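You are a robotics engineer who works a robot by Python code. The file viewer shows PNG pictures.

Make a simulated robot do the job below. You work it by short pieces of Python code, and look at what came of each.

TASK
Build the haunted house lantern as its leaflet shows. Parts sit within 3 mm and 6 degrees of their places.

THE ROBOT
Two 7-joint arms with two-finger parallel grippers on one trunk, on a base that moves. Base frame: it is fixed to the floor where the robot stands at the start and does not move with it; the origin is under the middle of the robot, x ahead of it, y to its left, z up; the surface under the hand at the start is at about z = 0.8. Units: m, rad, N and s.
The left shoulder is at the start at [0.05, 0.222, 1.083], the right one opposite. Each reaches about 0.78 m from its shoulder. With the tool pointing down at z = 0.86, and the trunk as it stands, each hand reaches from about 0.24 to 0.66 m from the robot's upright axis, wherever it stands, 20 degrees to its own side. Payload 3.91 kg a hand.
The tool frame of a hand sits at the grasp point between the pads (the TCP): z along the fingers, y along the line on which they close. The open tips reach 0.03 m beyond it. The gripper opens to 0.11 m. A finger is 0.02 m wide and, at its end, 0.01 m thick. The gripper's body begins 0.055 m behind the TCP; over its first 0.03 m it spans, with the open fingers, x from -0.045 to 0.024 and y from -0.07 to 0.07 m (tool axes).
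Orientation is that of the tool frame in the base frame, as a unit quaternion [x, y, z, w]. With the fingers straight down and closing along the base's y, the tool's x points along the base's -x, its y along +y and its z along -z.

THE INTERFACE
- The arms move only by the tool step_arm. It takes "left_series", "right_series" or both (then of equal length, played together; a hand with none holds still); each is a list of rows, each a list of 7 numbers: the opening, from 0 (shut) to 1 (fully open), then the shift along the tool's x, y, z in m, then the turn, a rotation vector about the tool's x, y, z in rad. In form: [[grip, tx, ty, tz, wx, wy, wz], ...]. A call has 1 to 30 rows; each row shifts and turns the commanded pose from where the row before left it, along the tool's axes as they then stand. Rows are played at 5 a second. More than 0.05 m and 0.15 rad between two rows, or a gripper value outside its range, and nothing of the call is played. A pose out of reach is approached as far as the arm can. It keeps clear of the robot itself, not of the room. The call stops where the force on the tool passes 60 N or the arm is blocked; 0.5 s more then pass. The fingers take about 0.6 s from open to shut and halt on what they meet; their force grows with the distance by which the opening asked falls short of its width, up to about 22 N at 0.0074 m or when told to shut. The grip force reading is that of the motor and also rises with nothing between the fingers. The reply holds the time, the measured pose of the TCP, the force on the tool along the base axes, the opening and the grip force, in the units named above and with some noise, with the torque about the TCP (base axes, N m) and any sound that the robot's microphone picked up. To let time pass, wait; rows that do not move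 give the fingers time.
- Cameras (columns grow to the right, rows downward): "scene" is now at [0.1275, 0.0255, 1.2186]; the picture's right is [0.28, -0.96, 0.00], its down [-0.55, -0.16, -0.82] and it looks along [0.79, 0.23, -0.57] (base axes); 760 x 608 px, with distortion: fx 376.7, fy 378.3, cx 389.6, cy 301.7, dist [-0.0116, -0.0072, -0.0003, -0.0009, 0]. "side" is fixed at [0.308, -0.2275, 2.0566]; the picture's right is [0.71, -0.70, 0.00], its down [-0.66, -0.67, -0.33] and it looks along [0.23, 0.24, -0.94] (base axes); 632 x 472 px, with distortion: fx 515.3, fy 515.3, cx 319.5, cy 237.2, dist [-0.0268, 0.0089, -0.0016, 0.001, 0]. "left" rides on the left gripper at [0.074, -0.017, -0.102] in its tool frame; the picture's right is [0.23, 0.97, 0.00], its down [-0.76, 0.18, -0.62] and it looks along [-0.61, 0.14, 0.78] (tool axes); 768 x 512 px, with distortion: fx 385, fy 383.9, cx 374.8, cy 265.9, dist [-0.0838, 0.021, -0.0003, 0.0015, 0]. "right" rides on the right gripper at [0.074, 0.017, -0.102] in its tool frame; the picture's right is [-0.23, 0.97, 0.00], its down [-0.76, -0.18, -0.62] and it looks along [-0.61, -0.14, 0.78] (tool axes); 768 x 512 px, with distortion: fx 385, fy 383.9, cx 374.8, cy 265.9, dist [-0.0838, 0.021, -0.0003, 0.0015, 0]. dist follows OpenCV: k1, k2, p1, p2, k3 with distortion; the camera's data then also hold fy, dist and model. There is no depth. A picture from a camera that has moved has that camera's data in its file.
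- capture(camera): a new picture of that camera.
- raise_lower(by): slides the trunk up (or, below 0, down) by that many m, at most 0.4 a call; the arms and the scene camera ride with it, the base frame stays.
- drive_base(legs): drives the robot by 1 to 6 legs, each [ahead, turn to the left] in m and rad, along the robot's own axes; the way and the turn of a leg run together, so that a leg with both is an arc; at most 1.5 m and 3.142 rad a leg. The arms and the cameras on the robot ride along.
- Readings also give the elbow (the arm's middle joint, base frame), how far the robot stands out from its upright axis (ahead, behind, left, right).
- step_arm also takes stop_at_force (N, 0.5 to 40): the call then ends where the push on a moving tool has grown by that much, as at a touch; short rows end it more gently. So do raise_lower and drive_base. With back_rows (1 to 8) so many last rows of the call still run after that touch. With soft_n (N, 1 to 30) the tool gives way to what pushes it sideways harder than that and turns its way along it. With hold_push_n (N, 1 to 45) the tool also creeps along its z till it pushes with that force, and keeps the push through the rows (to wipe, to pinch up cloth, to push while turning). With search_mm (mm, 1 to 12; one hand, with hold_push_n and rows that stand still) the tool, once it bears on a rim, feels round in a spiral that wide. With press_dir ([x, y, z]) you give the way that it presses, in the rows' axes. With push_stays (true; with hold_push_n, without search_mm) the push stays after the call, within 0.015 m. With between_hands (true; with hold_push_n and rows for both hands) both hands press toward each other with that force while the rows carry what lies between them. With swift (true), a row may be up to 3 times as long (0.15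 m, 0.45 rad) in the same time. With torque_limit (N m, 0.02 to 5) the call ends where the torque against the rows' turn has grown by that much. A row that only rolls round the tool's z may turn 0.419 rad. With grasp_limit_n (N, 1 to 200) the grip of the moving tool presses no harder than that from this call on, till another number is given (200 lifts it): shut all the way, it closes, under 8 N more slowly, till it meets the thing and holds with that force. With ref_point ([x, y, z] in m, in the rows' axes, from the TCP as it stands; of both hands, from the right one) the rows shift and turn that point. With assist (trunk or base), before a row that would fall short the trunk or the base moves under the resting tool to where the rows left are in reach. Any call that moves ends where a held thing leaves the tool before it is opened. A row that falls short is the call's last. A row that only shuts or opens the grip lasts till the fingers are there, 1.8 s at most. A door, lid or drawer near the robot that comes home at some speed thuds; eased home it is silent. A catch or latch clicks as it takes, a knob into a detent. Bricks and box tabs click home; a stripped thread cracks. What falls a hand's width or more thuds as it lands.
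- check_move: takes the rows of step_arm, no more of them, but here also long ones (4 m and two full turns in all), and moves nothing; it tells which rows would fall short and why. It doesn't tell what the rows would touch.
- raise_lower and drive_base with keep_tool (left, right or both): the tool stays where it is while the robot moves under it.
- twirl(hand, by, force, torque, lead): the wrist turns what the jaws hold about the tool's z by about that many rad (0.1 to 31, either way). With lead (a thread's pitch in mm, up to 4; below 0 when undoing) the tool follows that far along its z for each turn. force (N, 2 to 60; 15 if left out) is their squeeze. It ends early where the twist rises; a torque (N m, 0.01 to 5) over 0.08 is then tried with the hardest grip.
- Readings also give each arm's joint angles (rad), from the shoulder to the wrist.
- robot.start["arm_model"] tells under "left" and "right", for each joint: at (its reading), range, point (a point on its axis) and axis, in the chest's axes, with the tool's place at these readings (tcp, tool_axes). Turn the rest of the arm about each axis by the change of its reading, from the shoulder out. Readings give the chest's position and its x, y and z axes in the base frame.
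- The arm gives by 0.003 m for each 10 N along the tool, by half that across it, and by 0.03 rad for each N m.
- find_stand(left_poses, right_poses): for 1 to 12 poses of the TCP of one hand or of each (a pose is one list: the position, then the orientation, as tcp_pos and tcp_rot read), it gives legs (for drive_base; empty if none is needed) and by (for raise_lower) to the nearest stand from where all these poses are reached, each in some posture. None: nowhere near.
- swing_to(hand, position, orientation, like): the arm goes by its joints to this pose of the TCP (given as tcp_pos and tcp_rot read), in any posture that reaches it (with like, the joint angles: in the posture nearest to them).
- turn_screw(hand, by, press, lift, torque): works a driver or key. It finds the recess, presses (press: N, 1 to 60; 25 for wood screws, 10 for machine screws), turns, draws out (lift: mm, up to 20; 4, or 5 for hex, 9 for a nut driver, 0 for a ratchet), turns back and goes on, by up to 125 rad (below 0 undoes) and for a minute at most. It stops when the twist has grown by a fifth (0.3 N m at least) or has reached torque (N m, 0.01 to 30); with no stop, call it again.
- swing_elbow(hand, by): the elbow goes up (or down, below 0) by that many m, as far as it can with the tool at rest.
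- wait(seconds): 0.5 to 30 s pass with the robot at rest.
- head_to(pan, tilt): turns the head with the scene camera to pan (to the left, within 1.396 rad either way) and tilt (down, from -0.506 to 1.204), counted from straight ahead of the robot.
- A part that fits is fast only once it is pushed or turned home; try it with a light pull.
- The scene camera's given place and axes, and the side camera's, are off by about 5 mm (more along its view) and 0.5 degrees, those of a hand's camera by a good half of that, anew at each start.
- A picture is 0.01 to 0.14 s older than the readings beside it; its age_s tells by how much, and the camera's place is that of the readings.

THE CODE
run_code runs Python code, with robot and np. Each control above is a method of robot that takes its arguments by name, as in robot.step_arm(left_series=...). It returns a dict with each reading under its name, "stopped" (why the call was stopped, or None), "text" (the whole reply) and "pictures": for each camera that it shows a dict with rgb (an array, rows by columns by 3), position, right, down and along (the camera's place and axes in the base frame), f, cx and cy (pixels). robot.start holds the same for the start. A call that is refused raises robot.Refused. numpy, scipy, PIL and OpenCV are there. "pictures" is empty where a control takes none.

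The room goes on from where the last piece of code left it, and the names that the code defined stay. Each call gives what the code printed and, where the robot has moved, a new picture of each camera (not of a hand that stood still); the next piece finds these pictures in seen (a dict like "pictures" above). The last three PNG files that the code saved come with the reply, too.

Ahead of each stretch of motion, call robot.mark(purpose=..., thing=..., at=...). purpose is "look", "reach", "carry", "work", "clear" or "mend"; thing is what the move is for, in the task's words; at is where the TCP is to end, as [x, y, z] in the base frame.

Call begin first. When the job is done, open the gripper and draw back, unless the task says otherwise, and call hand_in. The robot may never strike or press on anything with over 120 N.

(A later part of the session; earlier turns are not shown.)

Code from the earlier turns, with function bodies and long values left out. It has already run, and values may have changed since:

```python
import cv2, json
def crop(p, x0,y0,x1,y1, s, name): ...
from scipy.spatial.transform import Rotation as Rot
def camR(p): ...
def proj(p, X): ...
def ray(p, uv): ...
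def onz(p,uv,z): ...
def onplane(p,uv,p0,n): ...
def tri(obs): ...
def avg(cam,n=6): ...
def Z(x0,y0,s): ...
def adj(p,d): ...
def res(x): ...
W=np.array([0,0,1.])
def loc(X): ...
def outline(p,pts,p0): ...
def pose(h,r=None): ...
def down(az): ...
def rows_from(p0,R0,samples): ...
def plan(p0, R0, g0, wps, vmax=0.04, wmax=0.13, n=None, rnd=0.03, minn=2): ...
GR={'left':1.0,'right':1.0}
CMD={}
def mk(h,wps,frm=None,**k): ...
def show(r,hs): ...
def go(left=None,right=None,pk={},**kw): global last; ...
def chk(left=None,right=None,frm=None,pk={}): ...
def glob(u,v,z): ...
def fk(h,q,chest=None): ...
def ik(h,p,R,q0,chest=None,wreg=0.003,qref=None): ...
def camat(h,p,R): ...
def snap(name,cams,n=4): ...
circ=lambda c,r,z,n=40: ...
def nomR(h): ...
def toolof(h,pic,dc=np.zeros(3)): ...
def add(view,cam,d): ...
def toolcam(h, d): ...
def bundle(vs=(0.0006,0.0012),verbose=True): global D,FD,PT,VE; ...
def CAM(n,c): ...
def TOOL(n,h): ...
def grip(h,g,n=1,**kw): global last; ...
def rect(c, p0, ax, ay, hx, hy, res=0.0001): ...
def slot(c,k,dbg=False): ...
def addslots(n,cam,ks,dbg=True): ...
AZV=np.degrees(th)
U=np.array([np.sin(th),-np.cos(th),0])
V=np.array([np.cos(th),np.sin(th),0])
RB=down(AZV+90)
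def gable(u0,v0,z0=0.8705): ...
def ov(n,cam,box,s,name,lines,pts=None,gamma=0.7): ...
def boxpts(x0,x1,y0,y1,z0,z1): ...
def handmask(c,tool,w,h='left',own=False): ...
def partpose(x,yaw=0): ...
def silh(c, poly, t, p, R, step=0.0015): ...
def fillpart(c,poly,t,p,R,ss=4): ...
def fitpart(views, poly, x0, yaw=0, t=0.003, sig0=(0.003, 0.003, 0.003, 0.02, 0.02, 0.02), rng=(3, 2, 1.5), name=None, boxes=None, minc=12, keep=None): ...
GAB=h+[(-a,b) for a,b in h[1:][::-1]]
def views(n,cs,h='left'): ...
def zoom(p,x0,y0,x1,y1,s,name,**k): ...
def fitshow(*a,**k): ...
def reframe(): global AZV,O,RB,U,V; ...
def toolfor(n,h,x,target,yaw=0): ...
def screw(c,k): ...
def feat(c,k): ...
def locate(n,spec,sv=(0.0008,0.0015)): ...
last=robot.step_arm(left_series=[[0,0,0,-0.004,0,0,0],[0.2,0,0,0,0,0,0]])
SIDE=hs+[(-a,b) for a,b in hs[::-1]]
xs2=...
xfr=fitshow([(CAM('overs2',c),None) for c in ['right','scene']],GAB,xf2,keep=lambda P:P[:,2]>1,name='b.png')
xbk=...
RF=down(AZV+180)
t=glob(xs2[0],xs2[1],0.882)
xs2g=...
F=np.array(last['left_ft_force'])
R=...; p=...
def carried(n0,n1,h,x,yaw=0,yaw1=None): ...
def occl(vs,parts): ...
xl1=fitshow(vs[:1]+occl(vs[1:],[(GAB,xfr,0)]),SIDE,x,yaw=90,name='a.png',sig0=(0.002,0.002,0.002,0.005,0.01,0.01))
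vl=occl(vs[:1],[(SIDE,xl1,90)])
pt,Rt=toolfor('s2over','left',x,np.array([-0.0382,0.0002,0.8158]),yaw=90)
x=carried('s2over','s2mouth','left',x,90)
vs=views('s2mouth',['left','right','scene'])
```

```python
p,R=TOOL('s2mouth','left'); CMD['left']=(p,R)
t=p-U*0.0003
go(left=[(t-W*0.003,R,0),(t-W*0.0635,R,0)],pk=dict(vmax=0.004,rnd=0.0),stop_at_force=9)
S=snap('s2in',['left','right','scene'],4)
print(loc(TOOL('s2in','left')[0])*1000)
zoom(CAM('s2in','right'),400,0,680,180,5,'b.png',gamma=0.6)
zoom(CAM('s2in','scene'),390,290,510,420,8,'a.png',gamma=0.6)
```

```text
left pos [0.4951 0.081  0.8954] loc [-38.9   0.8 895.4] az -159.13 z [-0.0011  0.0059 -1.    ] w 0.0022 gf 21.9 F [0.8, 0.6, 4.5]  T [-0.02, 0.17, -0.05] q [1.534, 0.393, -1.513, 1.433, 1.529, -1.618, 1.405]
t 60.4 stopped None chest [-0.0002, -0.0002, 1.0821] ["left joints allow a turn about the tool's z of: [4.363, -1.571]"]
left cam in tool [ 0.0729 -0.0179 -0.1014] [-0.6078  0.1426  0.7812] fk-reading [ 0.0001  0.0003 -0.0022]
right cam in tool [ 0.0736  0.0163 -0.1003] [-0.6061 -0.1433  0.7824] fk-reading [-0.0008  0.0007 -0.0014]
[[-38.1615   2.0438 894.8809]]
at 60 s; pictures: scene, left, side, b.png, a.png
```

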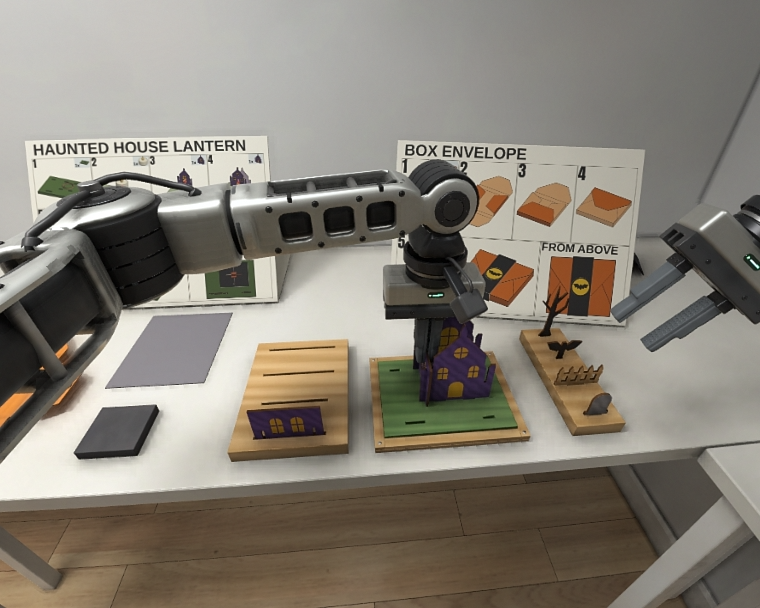

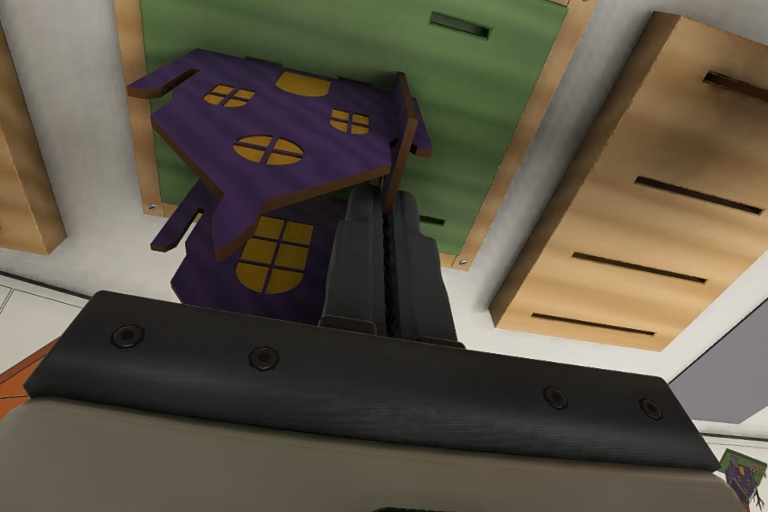

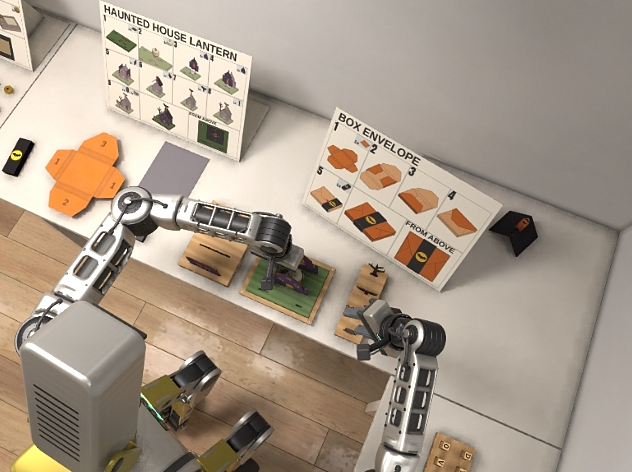

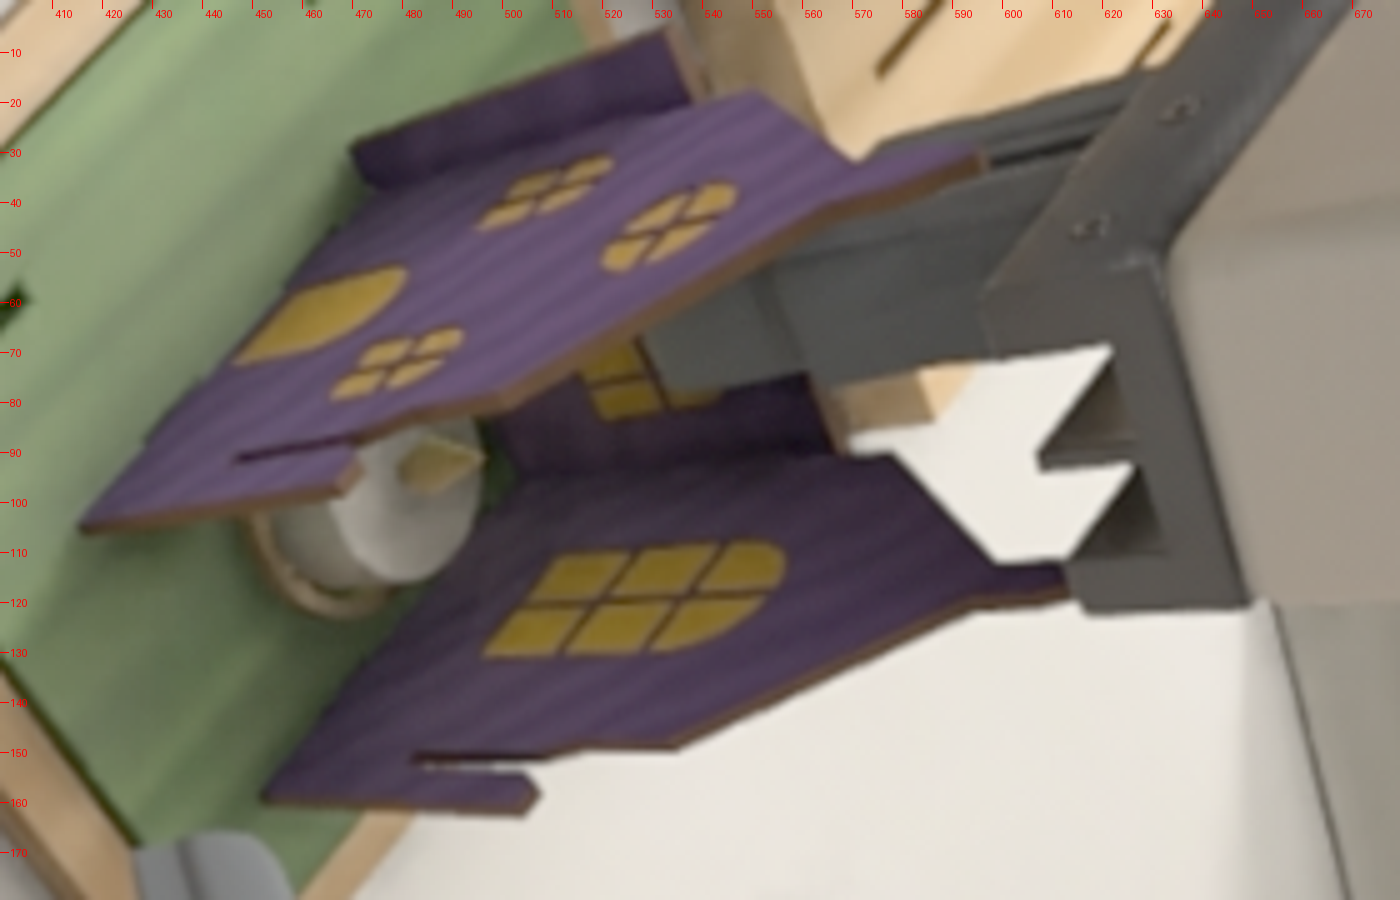

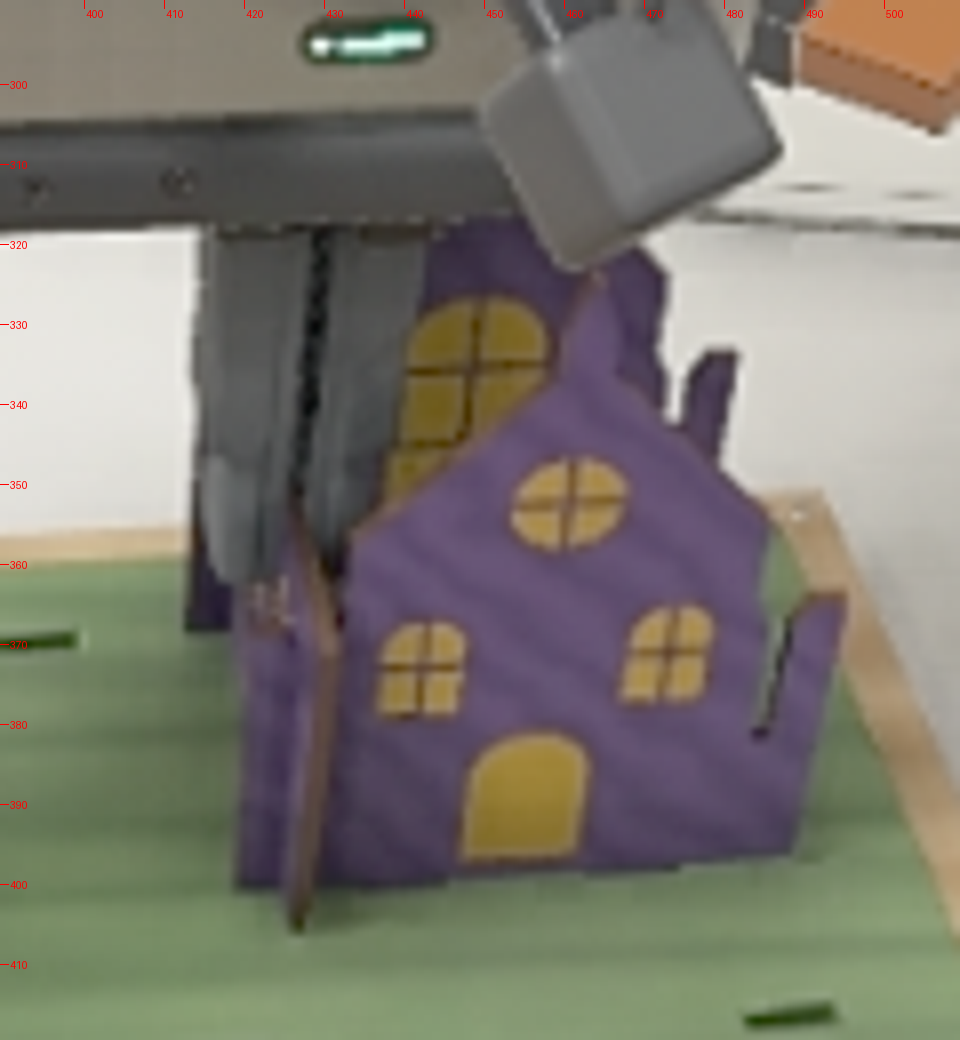

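```python
p,R=TOOL('s2in','left')
robot.mark(purpose='clear',thing='left side wall',at=(p+W*0.05).tolist())
last=robot.step_arm(left_series=[[0,0,0,-0.002,0,0,0],[0.17,0,0,0,0,0,0]]); GR['left']=0.17; show(last,['left'])
CMD['left']=(p-V*0.0015,R)
robot.mark(purpose='reach',thing='right side wall',at=glob(-0.2137,-0.0724,0.882).tolist())
go(left=[(p+W*0.04,R,0.17),(glob(-0.075,-0.003,0.945),R,0.2),(glob(-0.2137,-0.0724,0.935),RB,0.25),(glob(-0.2137,-0.0724,0.905),RB,0.22)],pk=dict(vmax=0.028,rnd=0.02))
S=snap('overs1',['left','right','scene'],4)
p,R=TOOL('overs1','left'); print(loc(p)*1000,R.as_matrix())
xs1=fitshow(views('overs1',['left']),SIDE,[-0.2137,-0.0724,0.8043,0,0,0],sig0=(0.002,0.002,0.0007,0.01,0.003,0.01),keep=lambda P:P[:,2]>17,name='a.png',rng=(5,3,2))
zoom(CAM('overs1','right'),400,0,680,180,5,'b.png',gamma=0.6)
```

```text
left pos [0.4947 0.0809 0.8952] loc [-39.    0.4 895.2] az -159.14 z [ 0.0084  0.0097 -0.9999] w 0.0188 gf 0.0 F [0.1, 0.4, 0.8]  T [-0.04, -0.02, -0.02] q [1.536, 0.394, -1.513, 1.443, 1.522, -1.614, 1.412]
t 61.1 stopped None chest [0.0, -0.0002, 1.082] ["left joints allow a turn about the tool's z of: [4.363, -1.571]"]
left pos [0.363  0.2182 0.9034] loc [-214.7  -72.4  903.4] az 111.19 z [ 0.0072 -0.0001 -1.    ] w 0.0237 gf 0.0 F [0.0, -0.3, -0.3]  T [0.0, -0.03, 0.0] q [1.464, 1.033, -1.431, 2.162, 1.546, -1.639, -0.075]
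t 65.1 stopped None chest [0.0006, -0.0003, 1.0898] ["left joints allow a turn about the tool's z of: [2.793, -2.967]"]
left cam in tool [ 0.0735 -0.0177 -0.1039] [-0.6074  0.1418  0.7817] fk-reading [-0.0002 -0.0013  0.001 ]
right cam in tool [ 0.0736  0.0163 -0.1004] [-0.6057 -0.1436  0.7826] fk-reading [-0.0001  0.0007 -0.    ]
[[-214.2553  -72.9655  905.3639]] [[-0.363   0.9318  0.0071]
 [ 0.9318  0.363  -0.001 ]
 [-0.0035  0.0062 -1.    ]]
  n 103 median -0.01 mad 0.11
fit mm [-213.73  -72.23  806.  ] deg [-0.12  0.03 -0.1 ]
at 65 s; pictures: scene, left, side, a.png, b.png
```

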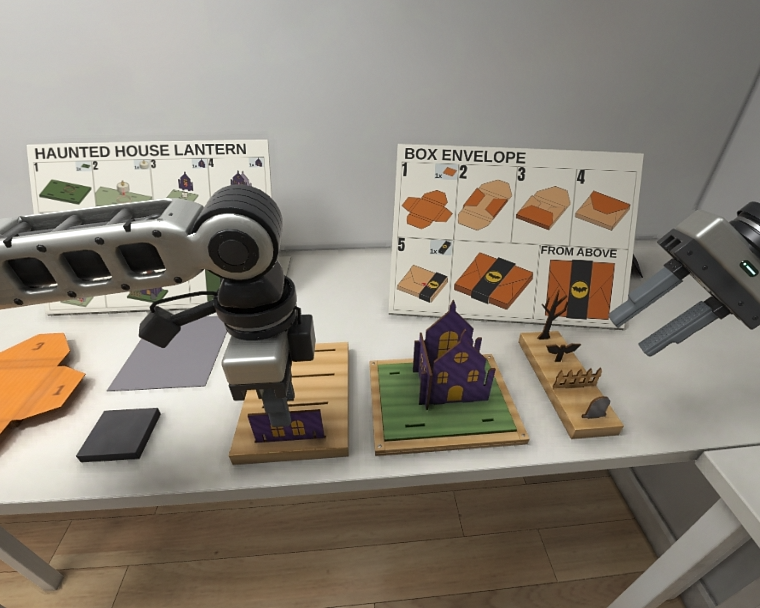

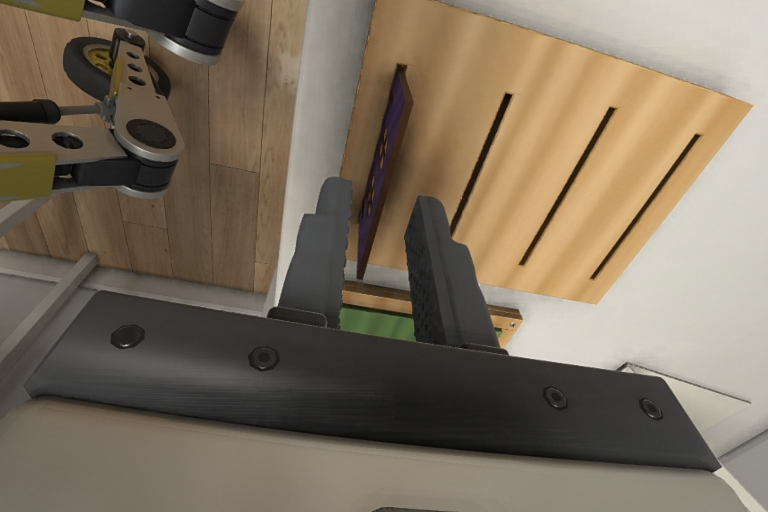

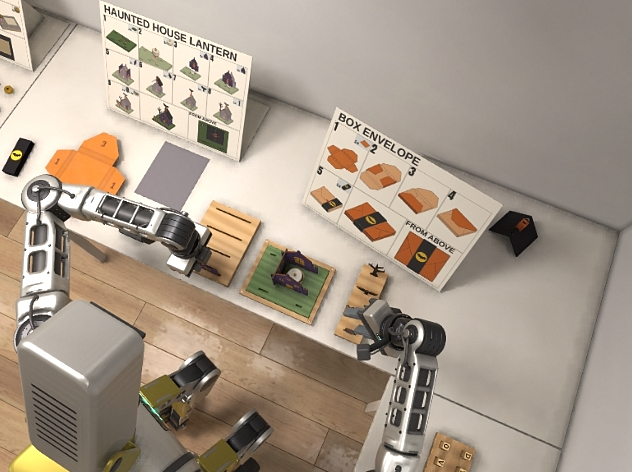

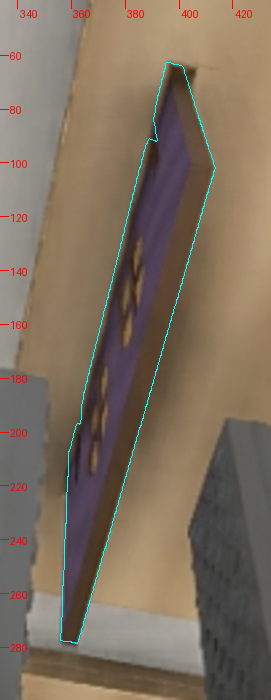

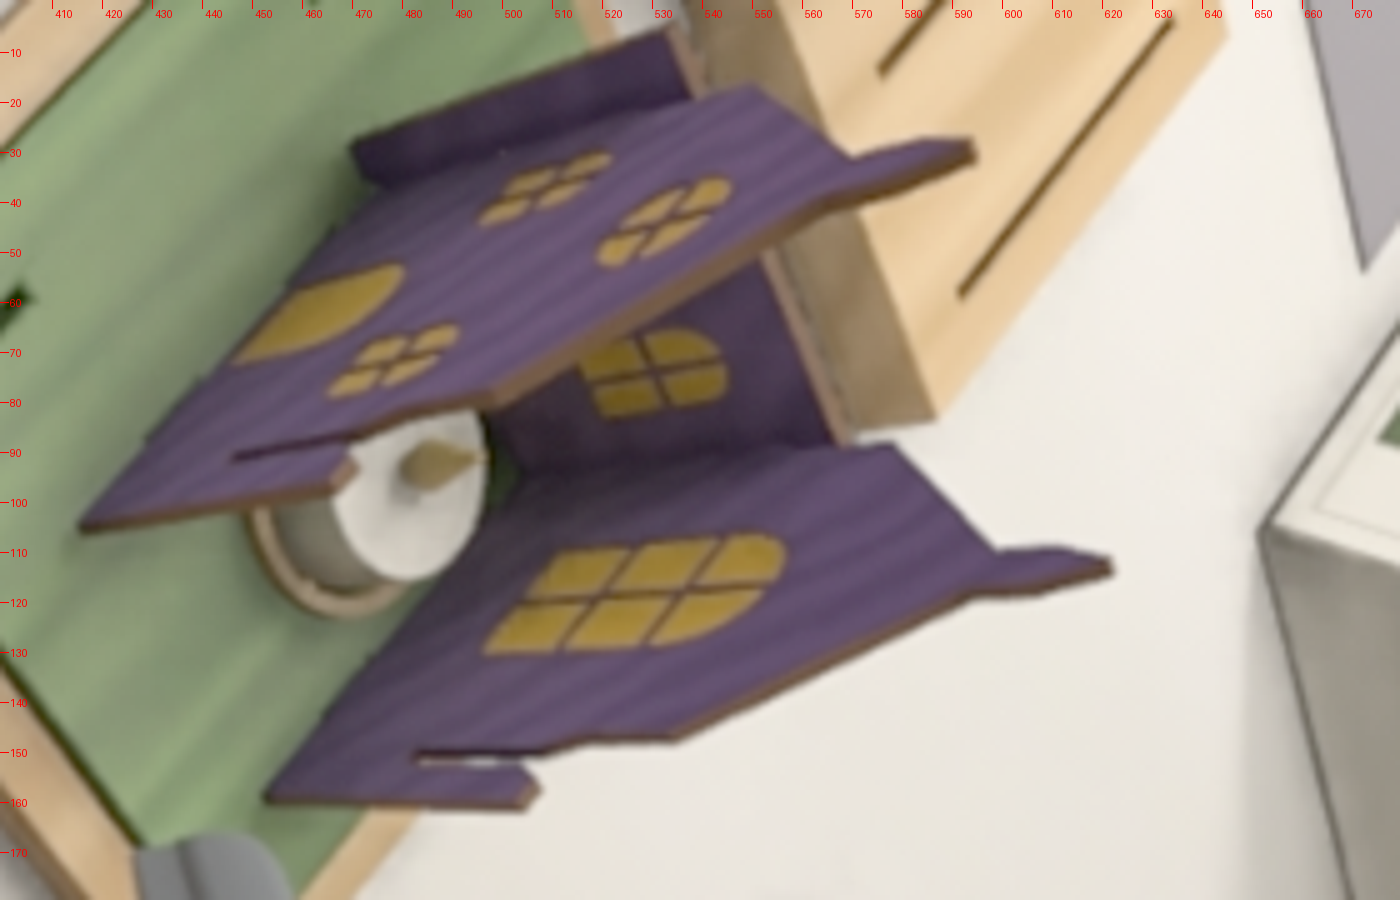

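```python
p,R=TOOL('overs1','left'); CMD['left']=(p,R)
t=glob(xs1[0],xs1[1],xs1[2]+0.079)
go(left=[(t,RB,0.12)],pk=dict(vmax=0.012))
grip('left',0.0)
S=snap('grips1',['left'],3)
p,R=TOOL('grips1','left'); print(loc(p)*1000); CMD['left']=(p,R)
xs1g=fitshow(views('grips1',['left']),SIDE,xs1,sig0=(0.002,0.002,0.0015,0.01,0.003,0.01),keep=lambda P:P[:,2]>17,rng=(5,3,2))
F=np.array(last['left_ft_force'])
path=[(p+W*0.04,R,0),(glob(-0.06,-0.005,1.037),RF,0),(glob(0.044,0,1.039),RF,0),(glob(0.044,0,0.966),RF,0)]
pk=dict(vmax=0.026,rnd=0.025,wmax=0.125)
r=robot.check_move(left_series=mk('left',path,**pk)); print(r['text'])
if last['left_gripper_width']<0.005 and np.linalg.norm(F)<5 and 'every row' in r['text']:
    robot.mark(purpose='carry',thing='right side wall',at=glob(0.038,0,0.895).tolist())
    go(left=path,pk=pk)
    S=snap('s1over',['left','right','scene'],4)
    p,R=TOOL('s1over','left'); print(loc(p)*1000,R.as_matrix())
```

```text
left pos [0.3629 0.2178 0.883 ] loc [-214.4  -72.6  883. ] az 111.76 z [-0.0039 -0.0022 -1.    ] w 0.0136 gf 0.0 F [0.9, 0.6, 0.5]  T [-0.02, 0.04, 0.0] q [1.419, 1.03, -1.454, 2.149, 1.501, -1.602, -0.079]
t 66.5 stopped None chest [0.0006, -0.0003, 1.0898] ["left joints allow a turn about the tool's z of: [2.793, -2.967]"]
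left pos [0.3627 0.2177 0.8831] loc [-214.4  -72.8  883.1] az 111.7 z [-0.0039 -0.0022 -1.    ] w 0.0022 gf 22.5 F [-1.1, 0.1, 0.1] [-0.58, -0.25, 0.33] T [-0.02, 0.04, -0.04] q [1.419, 1.03, -1.454, 2.149, 1.503, -1.602, -0.079]
t 66.8 stopped None chest [0.0006, -0.0003, 1.0898] ["left joints allow a turn about the tool's z of: [2.793, -2.967]"]
left cam in tool [ 0.0737 -0.0168 -0.1042] [-0.6056  0.1416  0.783 ] fk-reading [ 0.0009 -0.0009  0.0008]
[[-214.3018  -72.6084  885.1452]]
  n 41 median -0.01 mad 0.12
fit mm [-214.01  -72.83  805.9 ] deg [-0.39  0.    0.  ]
every row is in reach
left pos [0.5249 0.0013 0.9646] loc [ 46.2  -0.4 964.6] az -159.02 z [ 0.0012  0.0043 -1.    ] w 0.0019 gf 21.3 F [1.2, -0.8, 0.6]  T [-0.02, 0.01, -0.02] q [1.695, 0.082, -1.532, 1.047, 1.649, -1.677, 1.337]
t 71.9 stopped None chest [-0.0004, 0.0, 1.0854] ["left joints allow a turn about the tool's z of: [4.189, -1.571]"]
left cam in tool [ 0.0727 -0.0164 -0.1025] [-0.6081  0.1416  0.7811] fk-reading [-0.001   0.001   0.0001]
right cam in tool [ 0.0736  0.0162 -0.1003] [-0.6058 -0.1434  0.7826] fk-reading [-0.0011  0.0015 -0.0008]
[[ 45.5588   1.0905 965.1727]] [[-0.933  -0.3598  0.0032]
 [-0.3598  0.933   0.004 ]
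 [-0.0044  0.0026 -1.    ]]
at 72 s; pictures: scene, left, side
```

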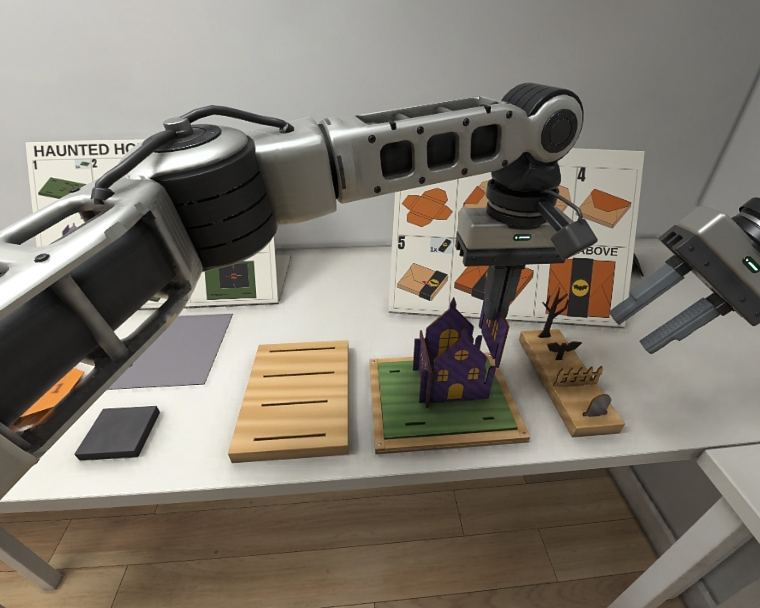

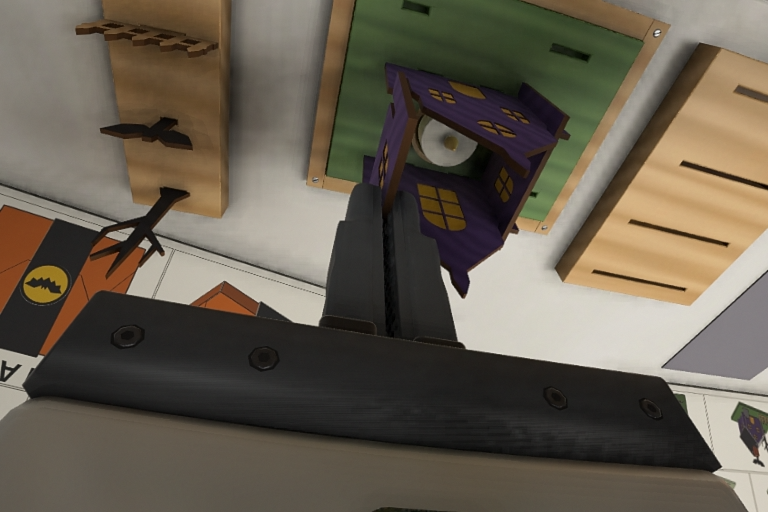

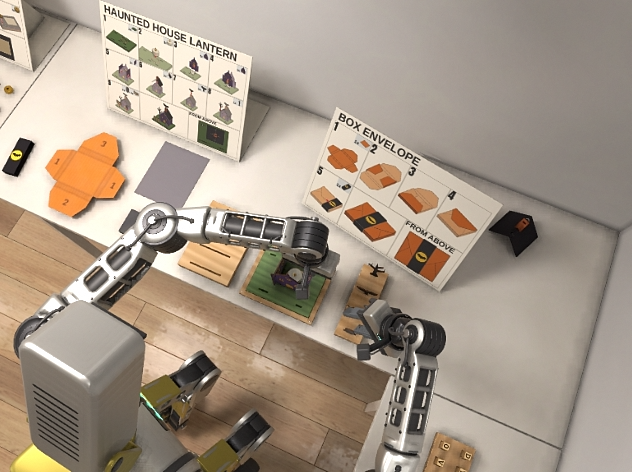

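```python
locate('s1over',{'left':['fence','sNL','sFR'],'right':['tomb','sNR'],'scene':['tree','fence','tomb','sNL']})
hs=[(41,64.3),(41,0),(34,0),(31.7,3),(31.7,29.3),(28.3,29.3),(28.3,3),(26,0)]
SIDE=hs+[(-a,b) for a,b in hs[::-1]]
x=carried('grips1','s1over','left',xs1g,0,90); x[2]-=0.0008; print(x*1000)
vs=views('s1over',['left','right','scene'])
xr1=fitshow(vs,SIDE,x,yaw=90,name='a.png',sig0=(0.002,0.002,0.002,0.005,0.005,0.005))
zoom(CAM('s1over','right'),400,20,640,200,6,'b.png',gamma=0.6)
```

```text
left [ 0.9 -1.  -0.2  0.8  0.6  0.3] res {'fence': 0.15, 'sNL': 0.35, 'sFR': 0.23}
right [ 0.8 -0.8 -0.2  0.7  0.5  0.3] res {'tomb': 0.04, 'sNR': 0.23}
scene [ 0.1 -0.1  0.2  0.2  0.2  0.2] res {'tree': 0.04, 'fence': 0.08, 'tomb': 0.08, 'sNL': 0.2}
[ 44.4912   0.5897 884.5988   4.5907   0.0688 -10.2836]
  n 69 median 0.24 mad 0.5
  n 138 median -0.02 mad 0.37
  n 100 median 0.01 mad 0.12
fit mm [ 44.74  -0.87 884.33] deg [ 0.01 -0.31 -0.3 ]
at 72 s; pictures: a.png, b.png
```

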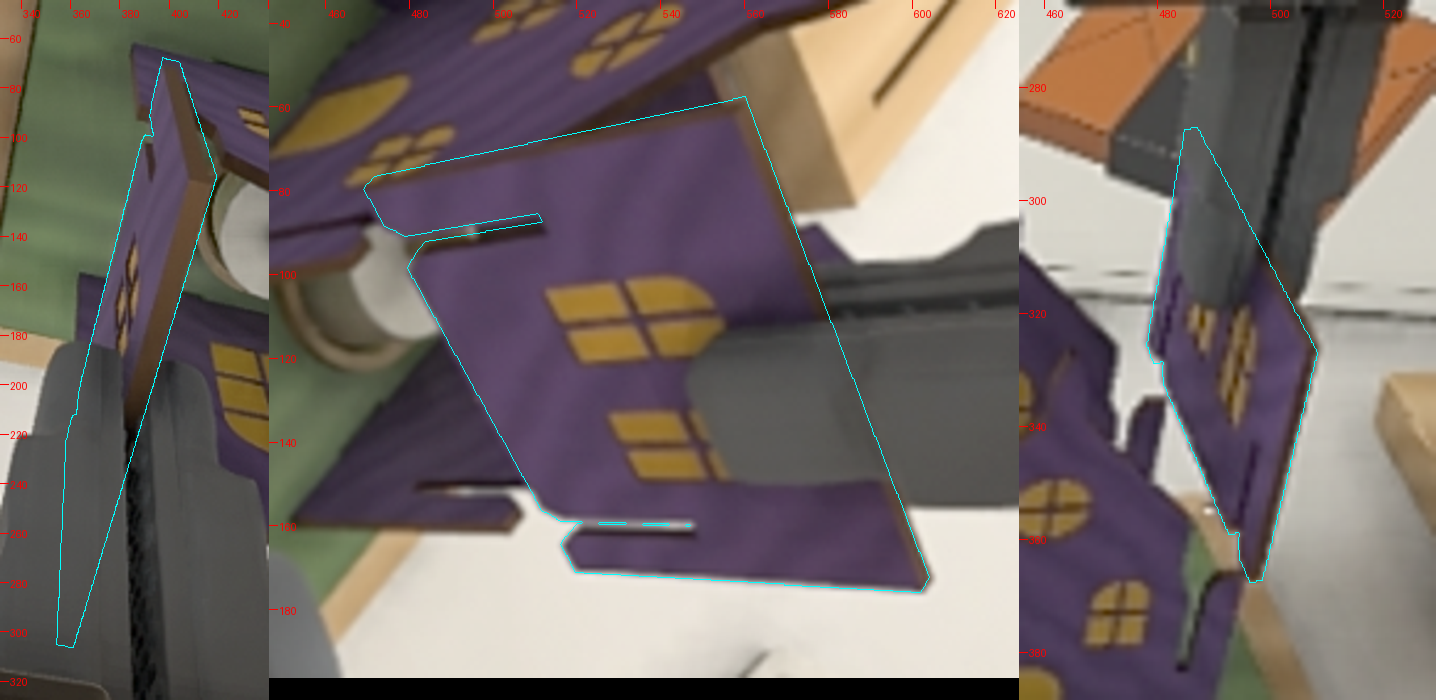

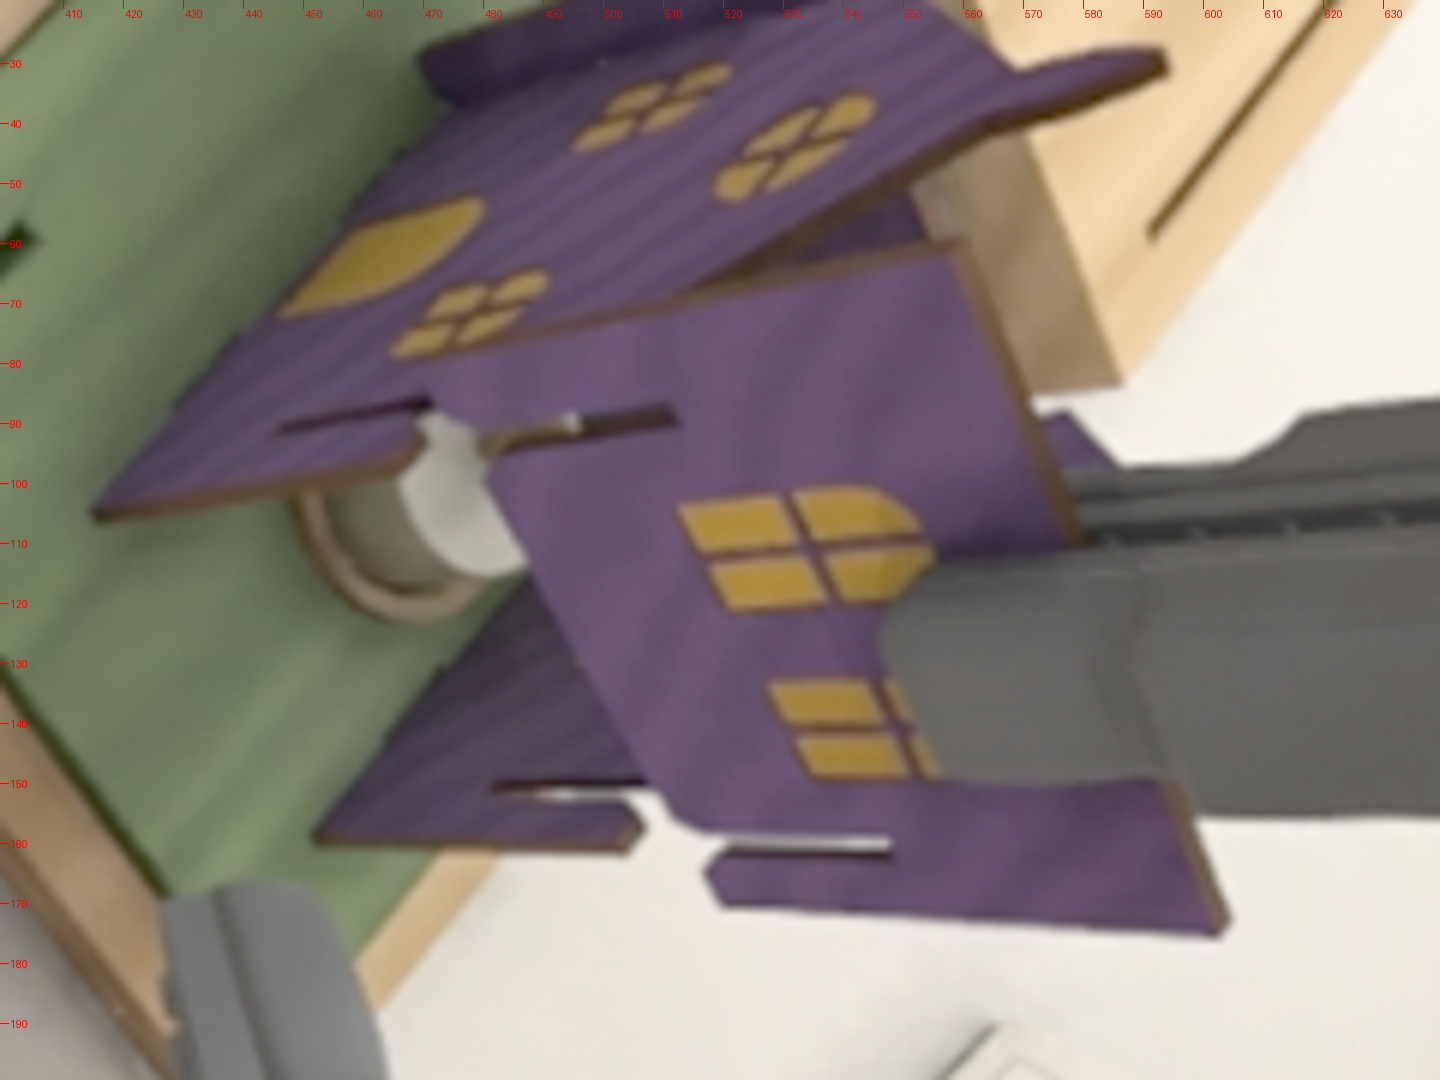

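```python
x=xr1.copy(); x[1]=-0.0003
pt,Rt=toolfor('s1over','left',x,np.array([0.0379,0.0001,0.8155]),yaw=90)
CMD['left']=TOOL('s1over','left')
go(left=[(pt+W*0.066,Rt,0),(pt+W*0.0585,Rt,0)],pk=dict(vmax=0.004,rnd=0.002),stop_at_force=4)
S=snap('s1mouth',['left','right','scene'],4)
locate('s1mouth',{'left':['fence','sNL','sFR'],'right':['tomb','sNR'],'scene':['tree','fence','tomb','sNL']})
x=carried('s1over','s1mouth','left',x,90); print(x*1000)
hs=[(40.6,64.3),(40.6,0),(34.5,0),(31.7,3),(31.7,29.3),(28.3,29.3),(28.3,3),(25.5,0)]
SIDE=hs+[(-a,b) for a,b in hs[::-1]]
xr2=fitshow(views('s1mouth',['left','right','scene']),SIDE,x,yaw=90,name='a.png',sig0=(0.002,0.002,0.002,0.005,0.005,0.005))
zoom(CAM('s1mouth','left'),330,40,440,210,7,'c.png',gamma=0.6)
```

```text
left pos [0.5209 0.0089 0.9544] loc [ 37.6  -1.3 954.4] az -158.44 z [ 0.0016  0.0023 -1.    ] w 0.0019 gf 21.8 F [-0.4, -0.5, -0.3]  T [-0.01, -0.04, -0.02] q [1.676, 0.112, -1.536, 1.093, 1.637, -1.663, 1.36]
t 73.4 stopped None chest [-0.0004, 0.0, 1.0853] ["left joints allow a turn about the tool's z of: [4.363, -1.571]"]
left cam in tool [ 0.072  -0.0186 -0.1015] [-0.6082  0.1447  0.7805] fk-reading [ 0.0005 -0.0004  0.    ]
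right cam in tool [ 0.0736  0.0162 -0.1003] [-0.6058 -0.1435  0.7826] fk-reading [-0.0012  0.0015 -0.0009]
left [ 0.1 -0.6 -0.4  0.8  0.4  0.3] res {'fence': 0.09, 'sNL': 0.26, 'sFR': 0.18}
right [ 0.9 -0.8 -0.3  0.8  0.6  0.3] res {'tomb': 0.01, 'sNR': 0.11}
scene [ 0.1 -0.   0.1  0.1  0.2  0.1] res {'tree': 0.01, 'fence': 0.06, 'tomb': 0.08, 'sNL': 0.09}
[ 38.5846  -0.3015 873.6708  -0.0666  -3.3289   4.5608]
  n 76 median 0.19 mad 0.22
  n 121 median -0.16 mad 0.25
  n 75 median -0.16 mad 0.2
fit mm [ 38.74  -1.03 874.66] deg [-0.41 -0.3   0.61]
at 73 s; pictures: scene, left, side, a.png, c.png
```

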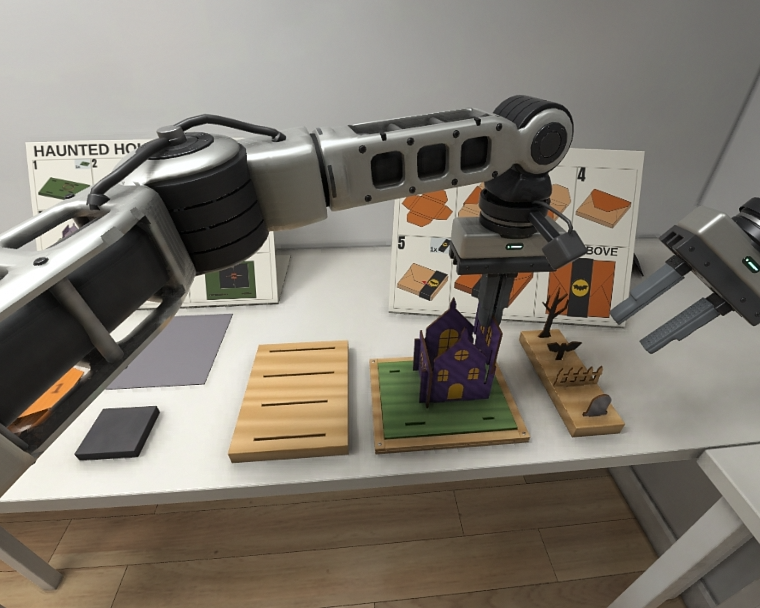

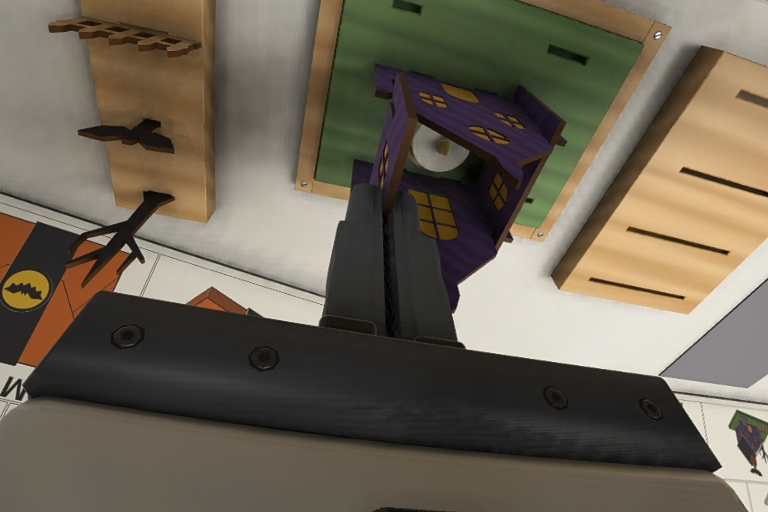

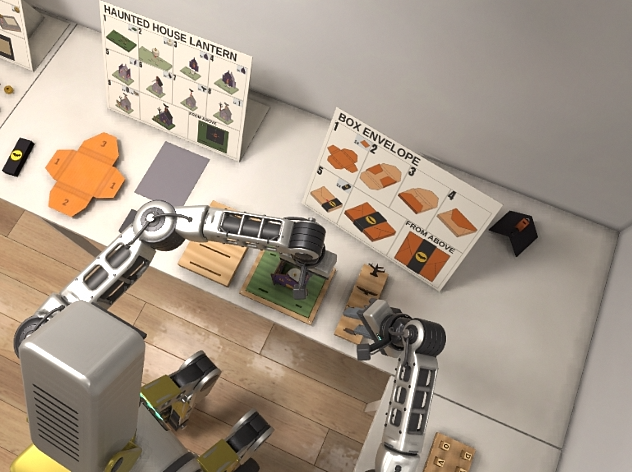

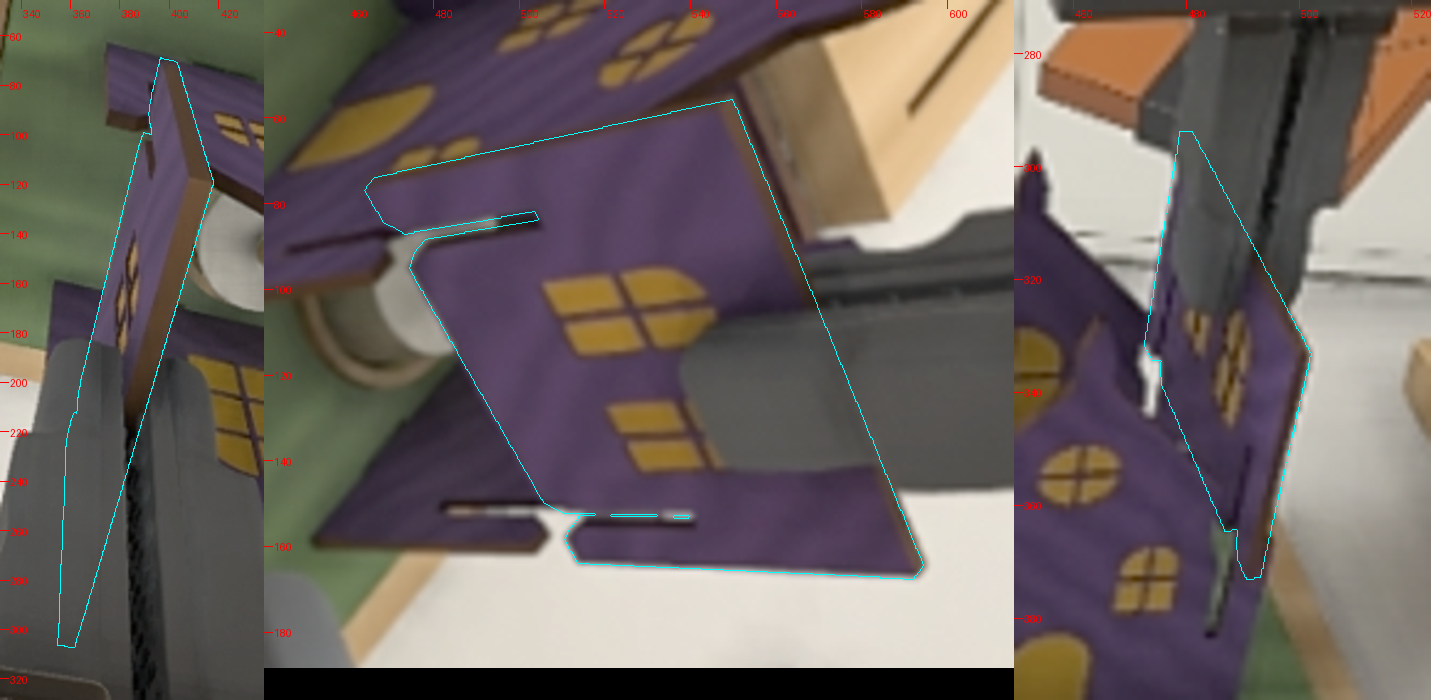

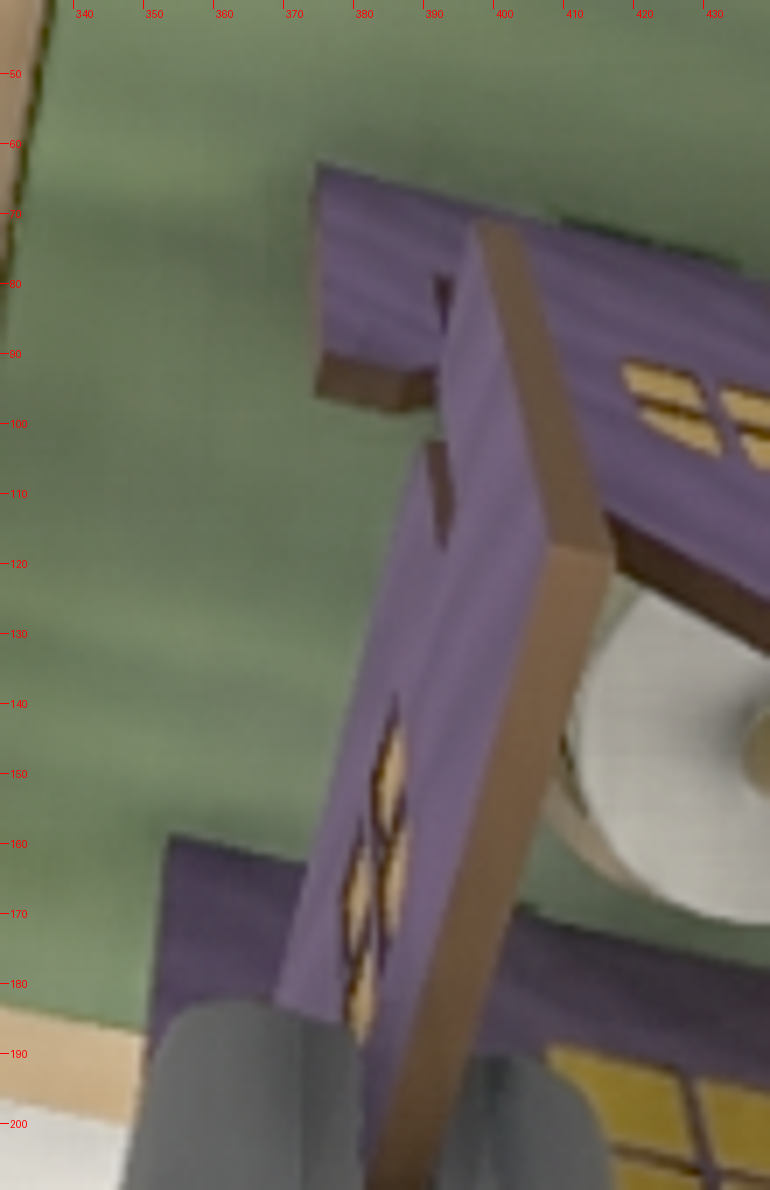

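```python
p,R=TOOL('s1mouth','left'); CMD['left']=(p,R)
t=p-U*0.0006+V*0.0006
go(left=[(t-W*0.003,R,0),(t-W*0.063,R,0)],pk=dict(vmax=0.004,rnd=0.0),stop_at_force=9)
S=snap('s1in',['left','right','scene'],4)
print(loc(TOOL('s1in','left')[0])*1000)
zoom(CAM('s1in','right'),380,0,660,190,5,'b.png',gamma=0.6)
zoom(CAM('s1in','scene'),400,290,520,420,8,'a.png',gamma=0.6)
```

```text
left pos [0.5237 0.0113 0.8942] loc [ 36.4   2.1 894.2] az -158.44 z [ 0.0023 -0.0016 -1.    ] w 0.0019 gf 21.6 F [-0.2, 1.2, 9.1]  T [0.0, 0.11, -0.01] q [1.573, 0.127, -1.59, 1.117, 1.58, -1.555, 1.367]
t 77.2 stopped None chest [-0.0005, -0.0001, 1.09] ["left joints allow a turn about the tool's z of: [4.363, -1.571]"]
left cam in tool [ 0.0747 -0.0173 -0.1036] [-0.6054  0.1443  0.7827] fk-reading [-0.0015 -0.001   0.0017]
right cam in tool [ 0.0739  0.0163 -0.1001] [-0.6078 -0.1439  0.7809] fk-reading [-0.0005  0.001  -0.0001]
[[ 36.3386   1.2622 895.6903]]
at 77 s; pictures: scene, left, side, b.png, a.png
```

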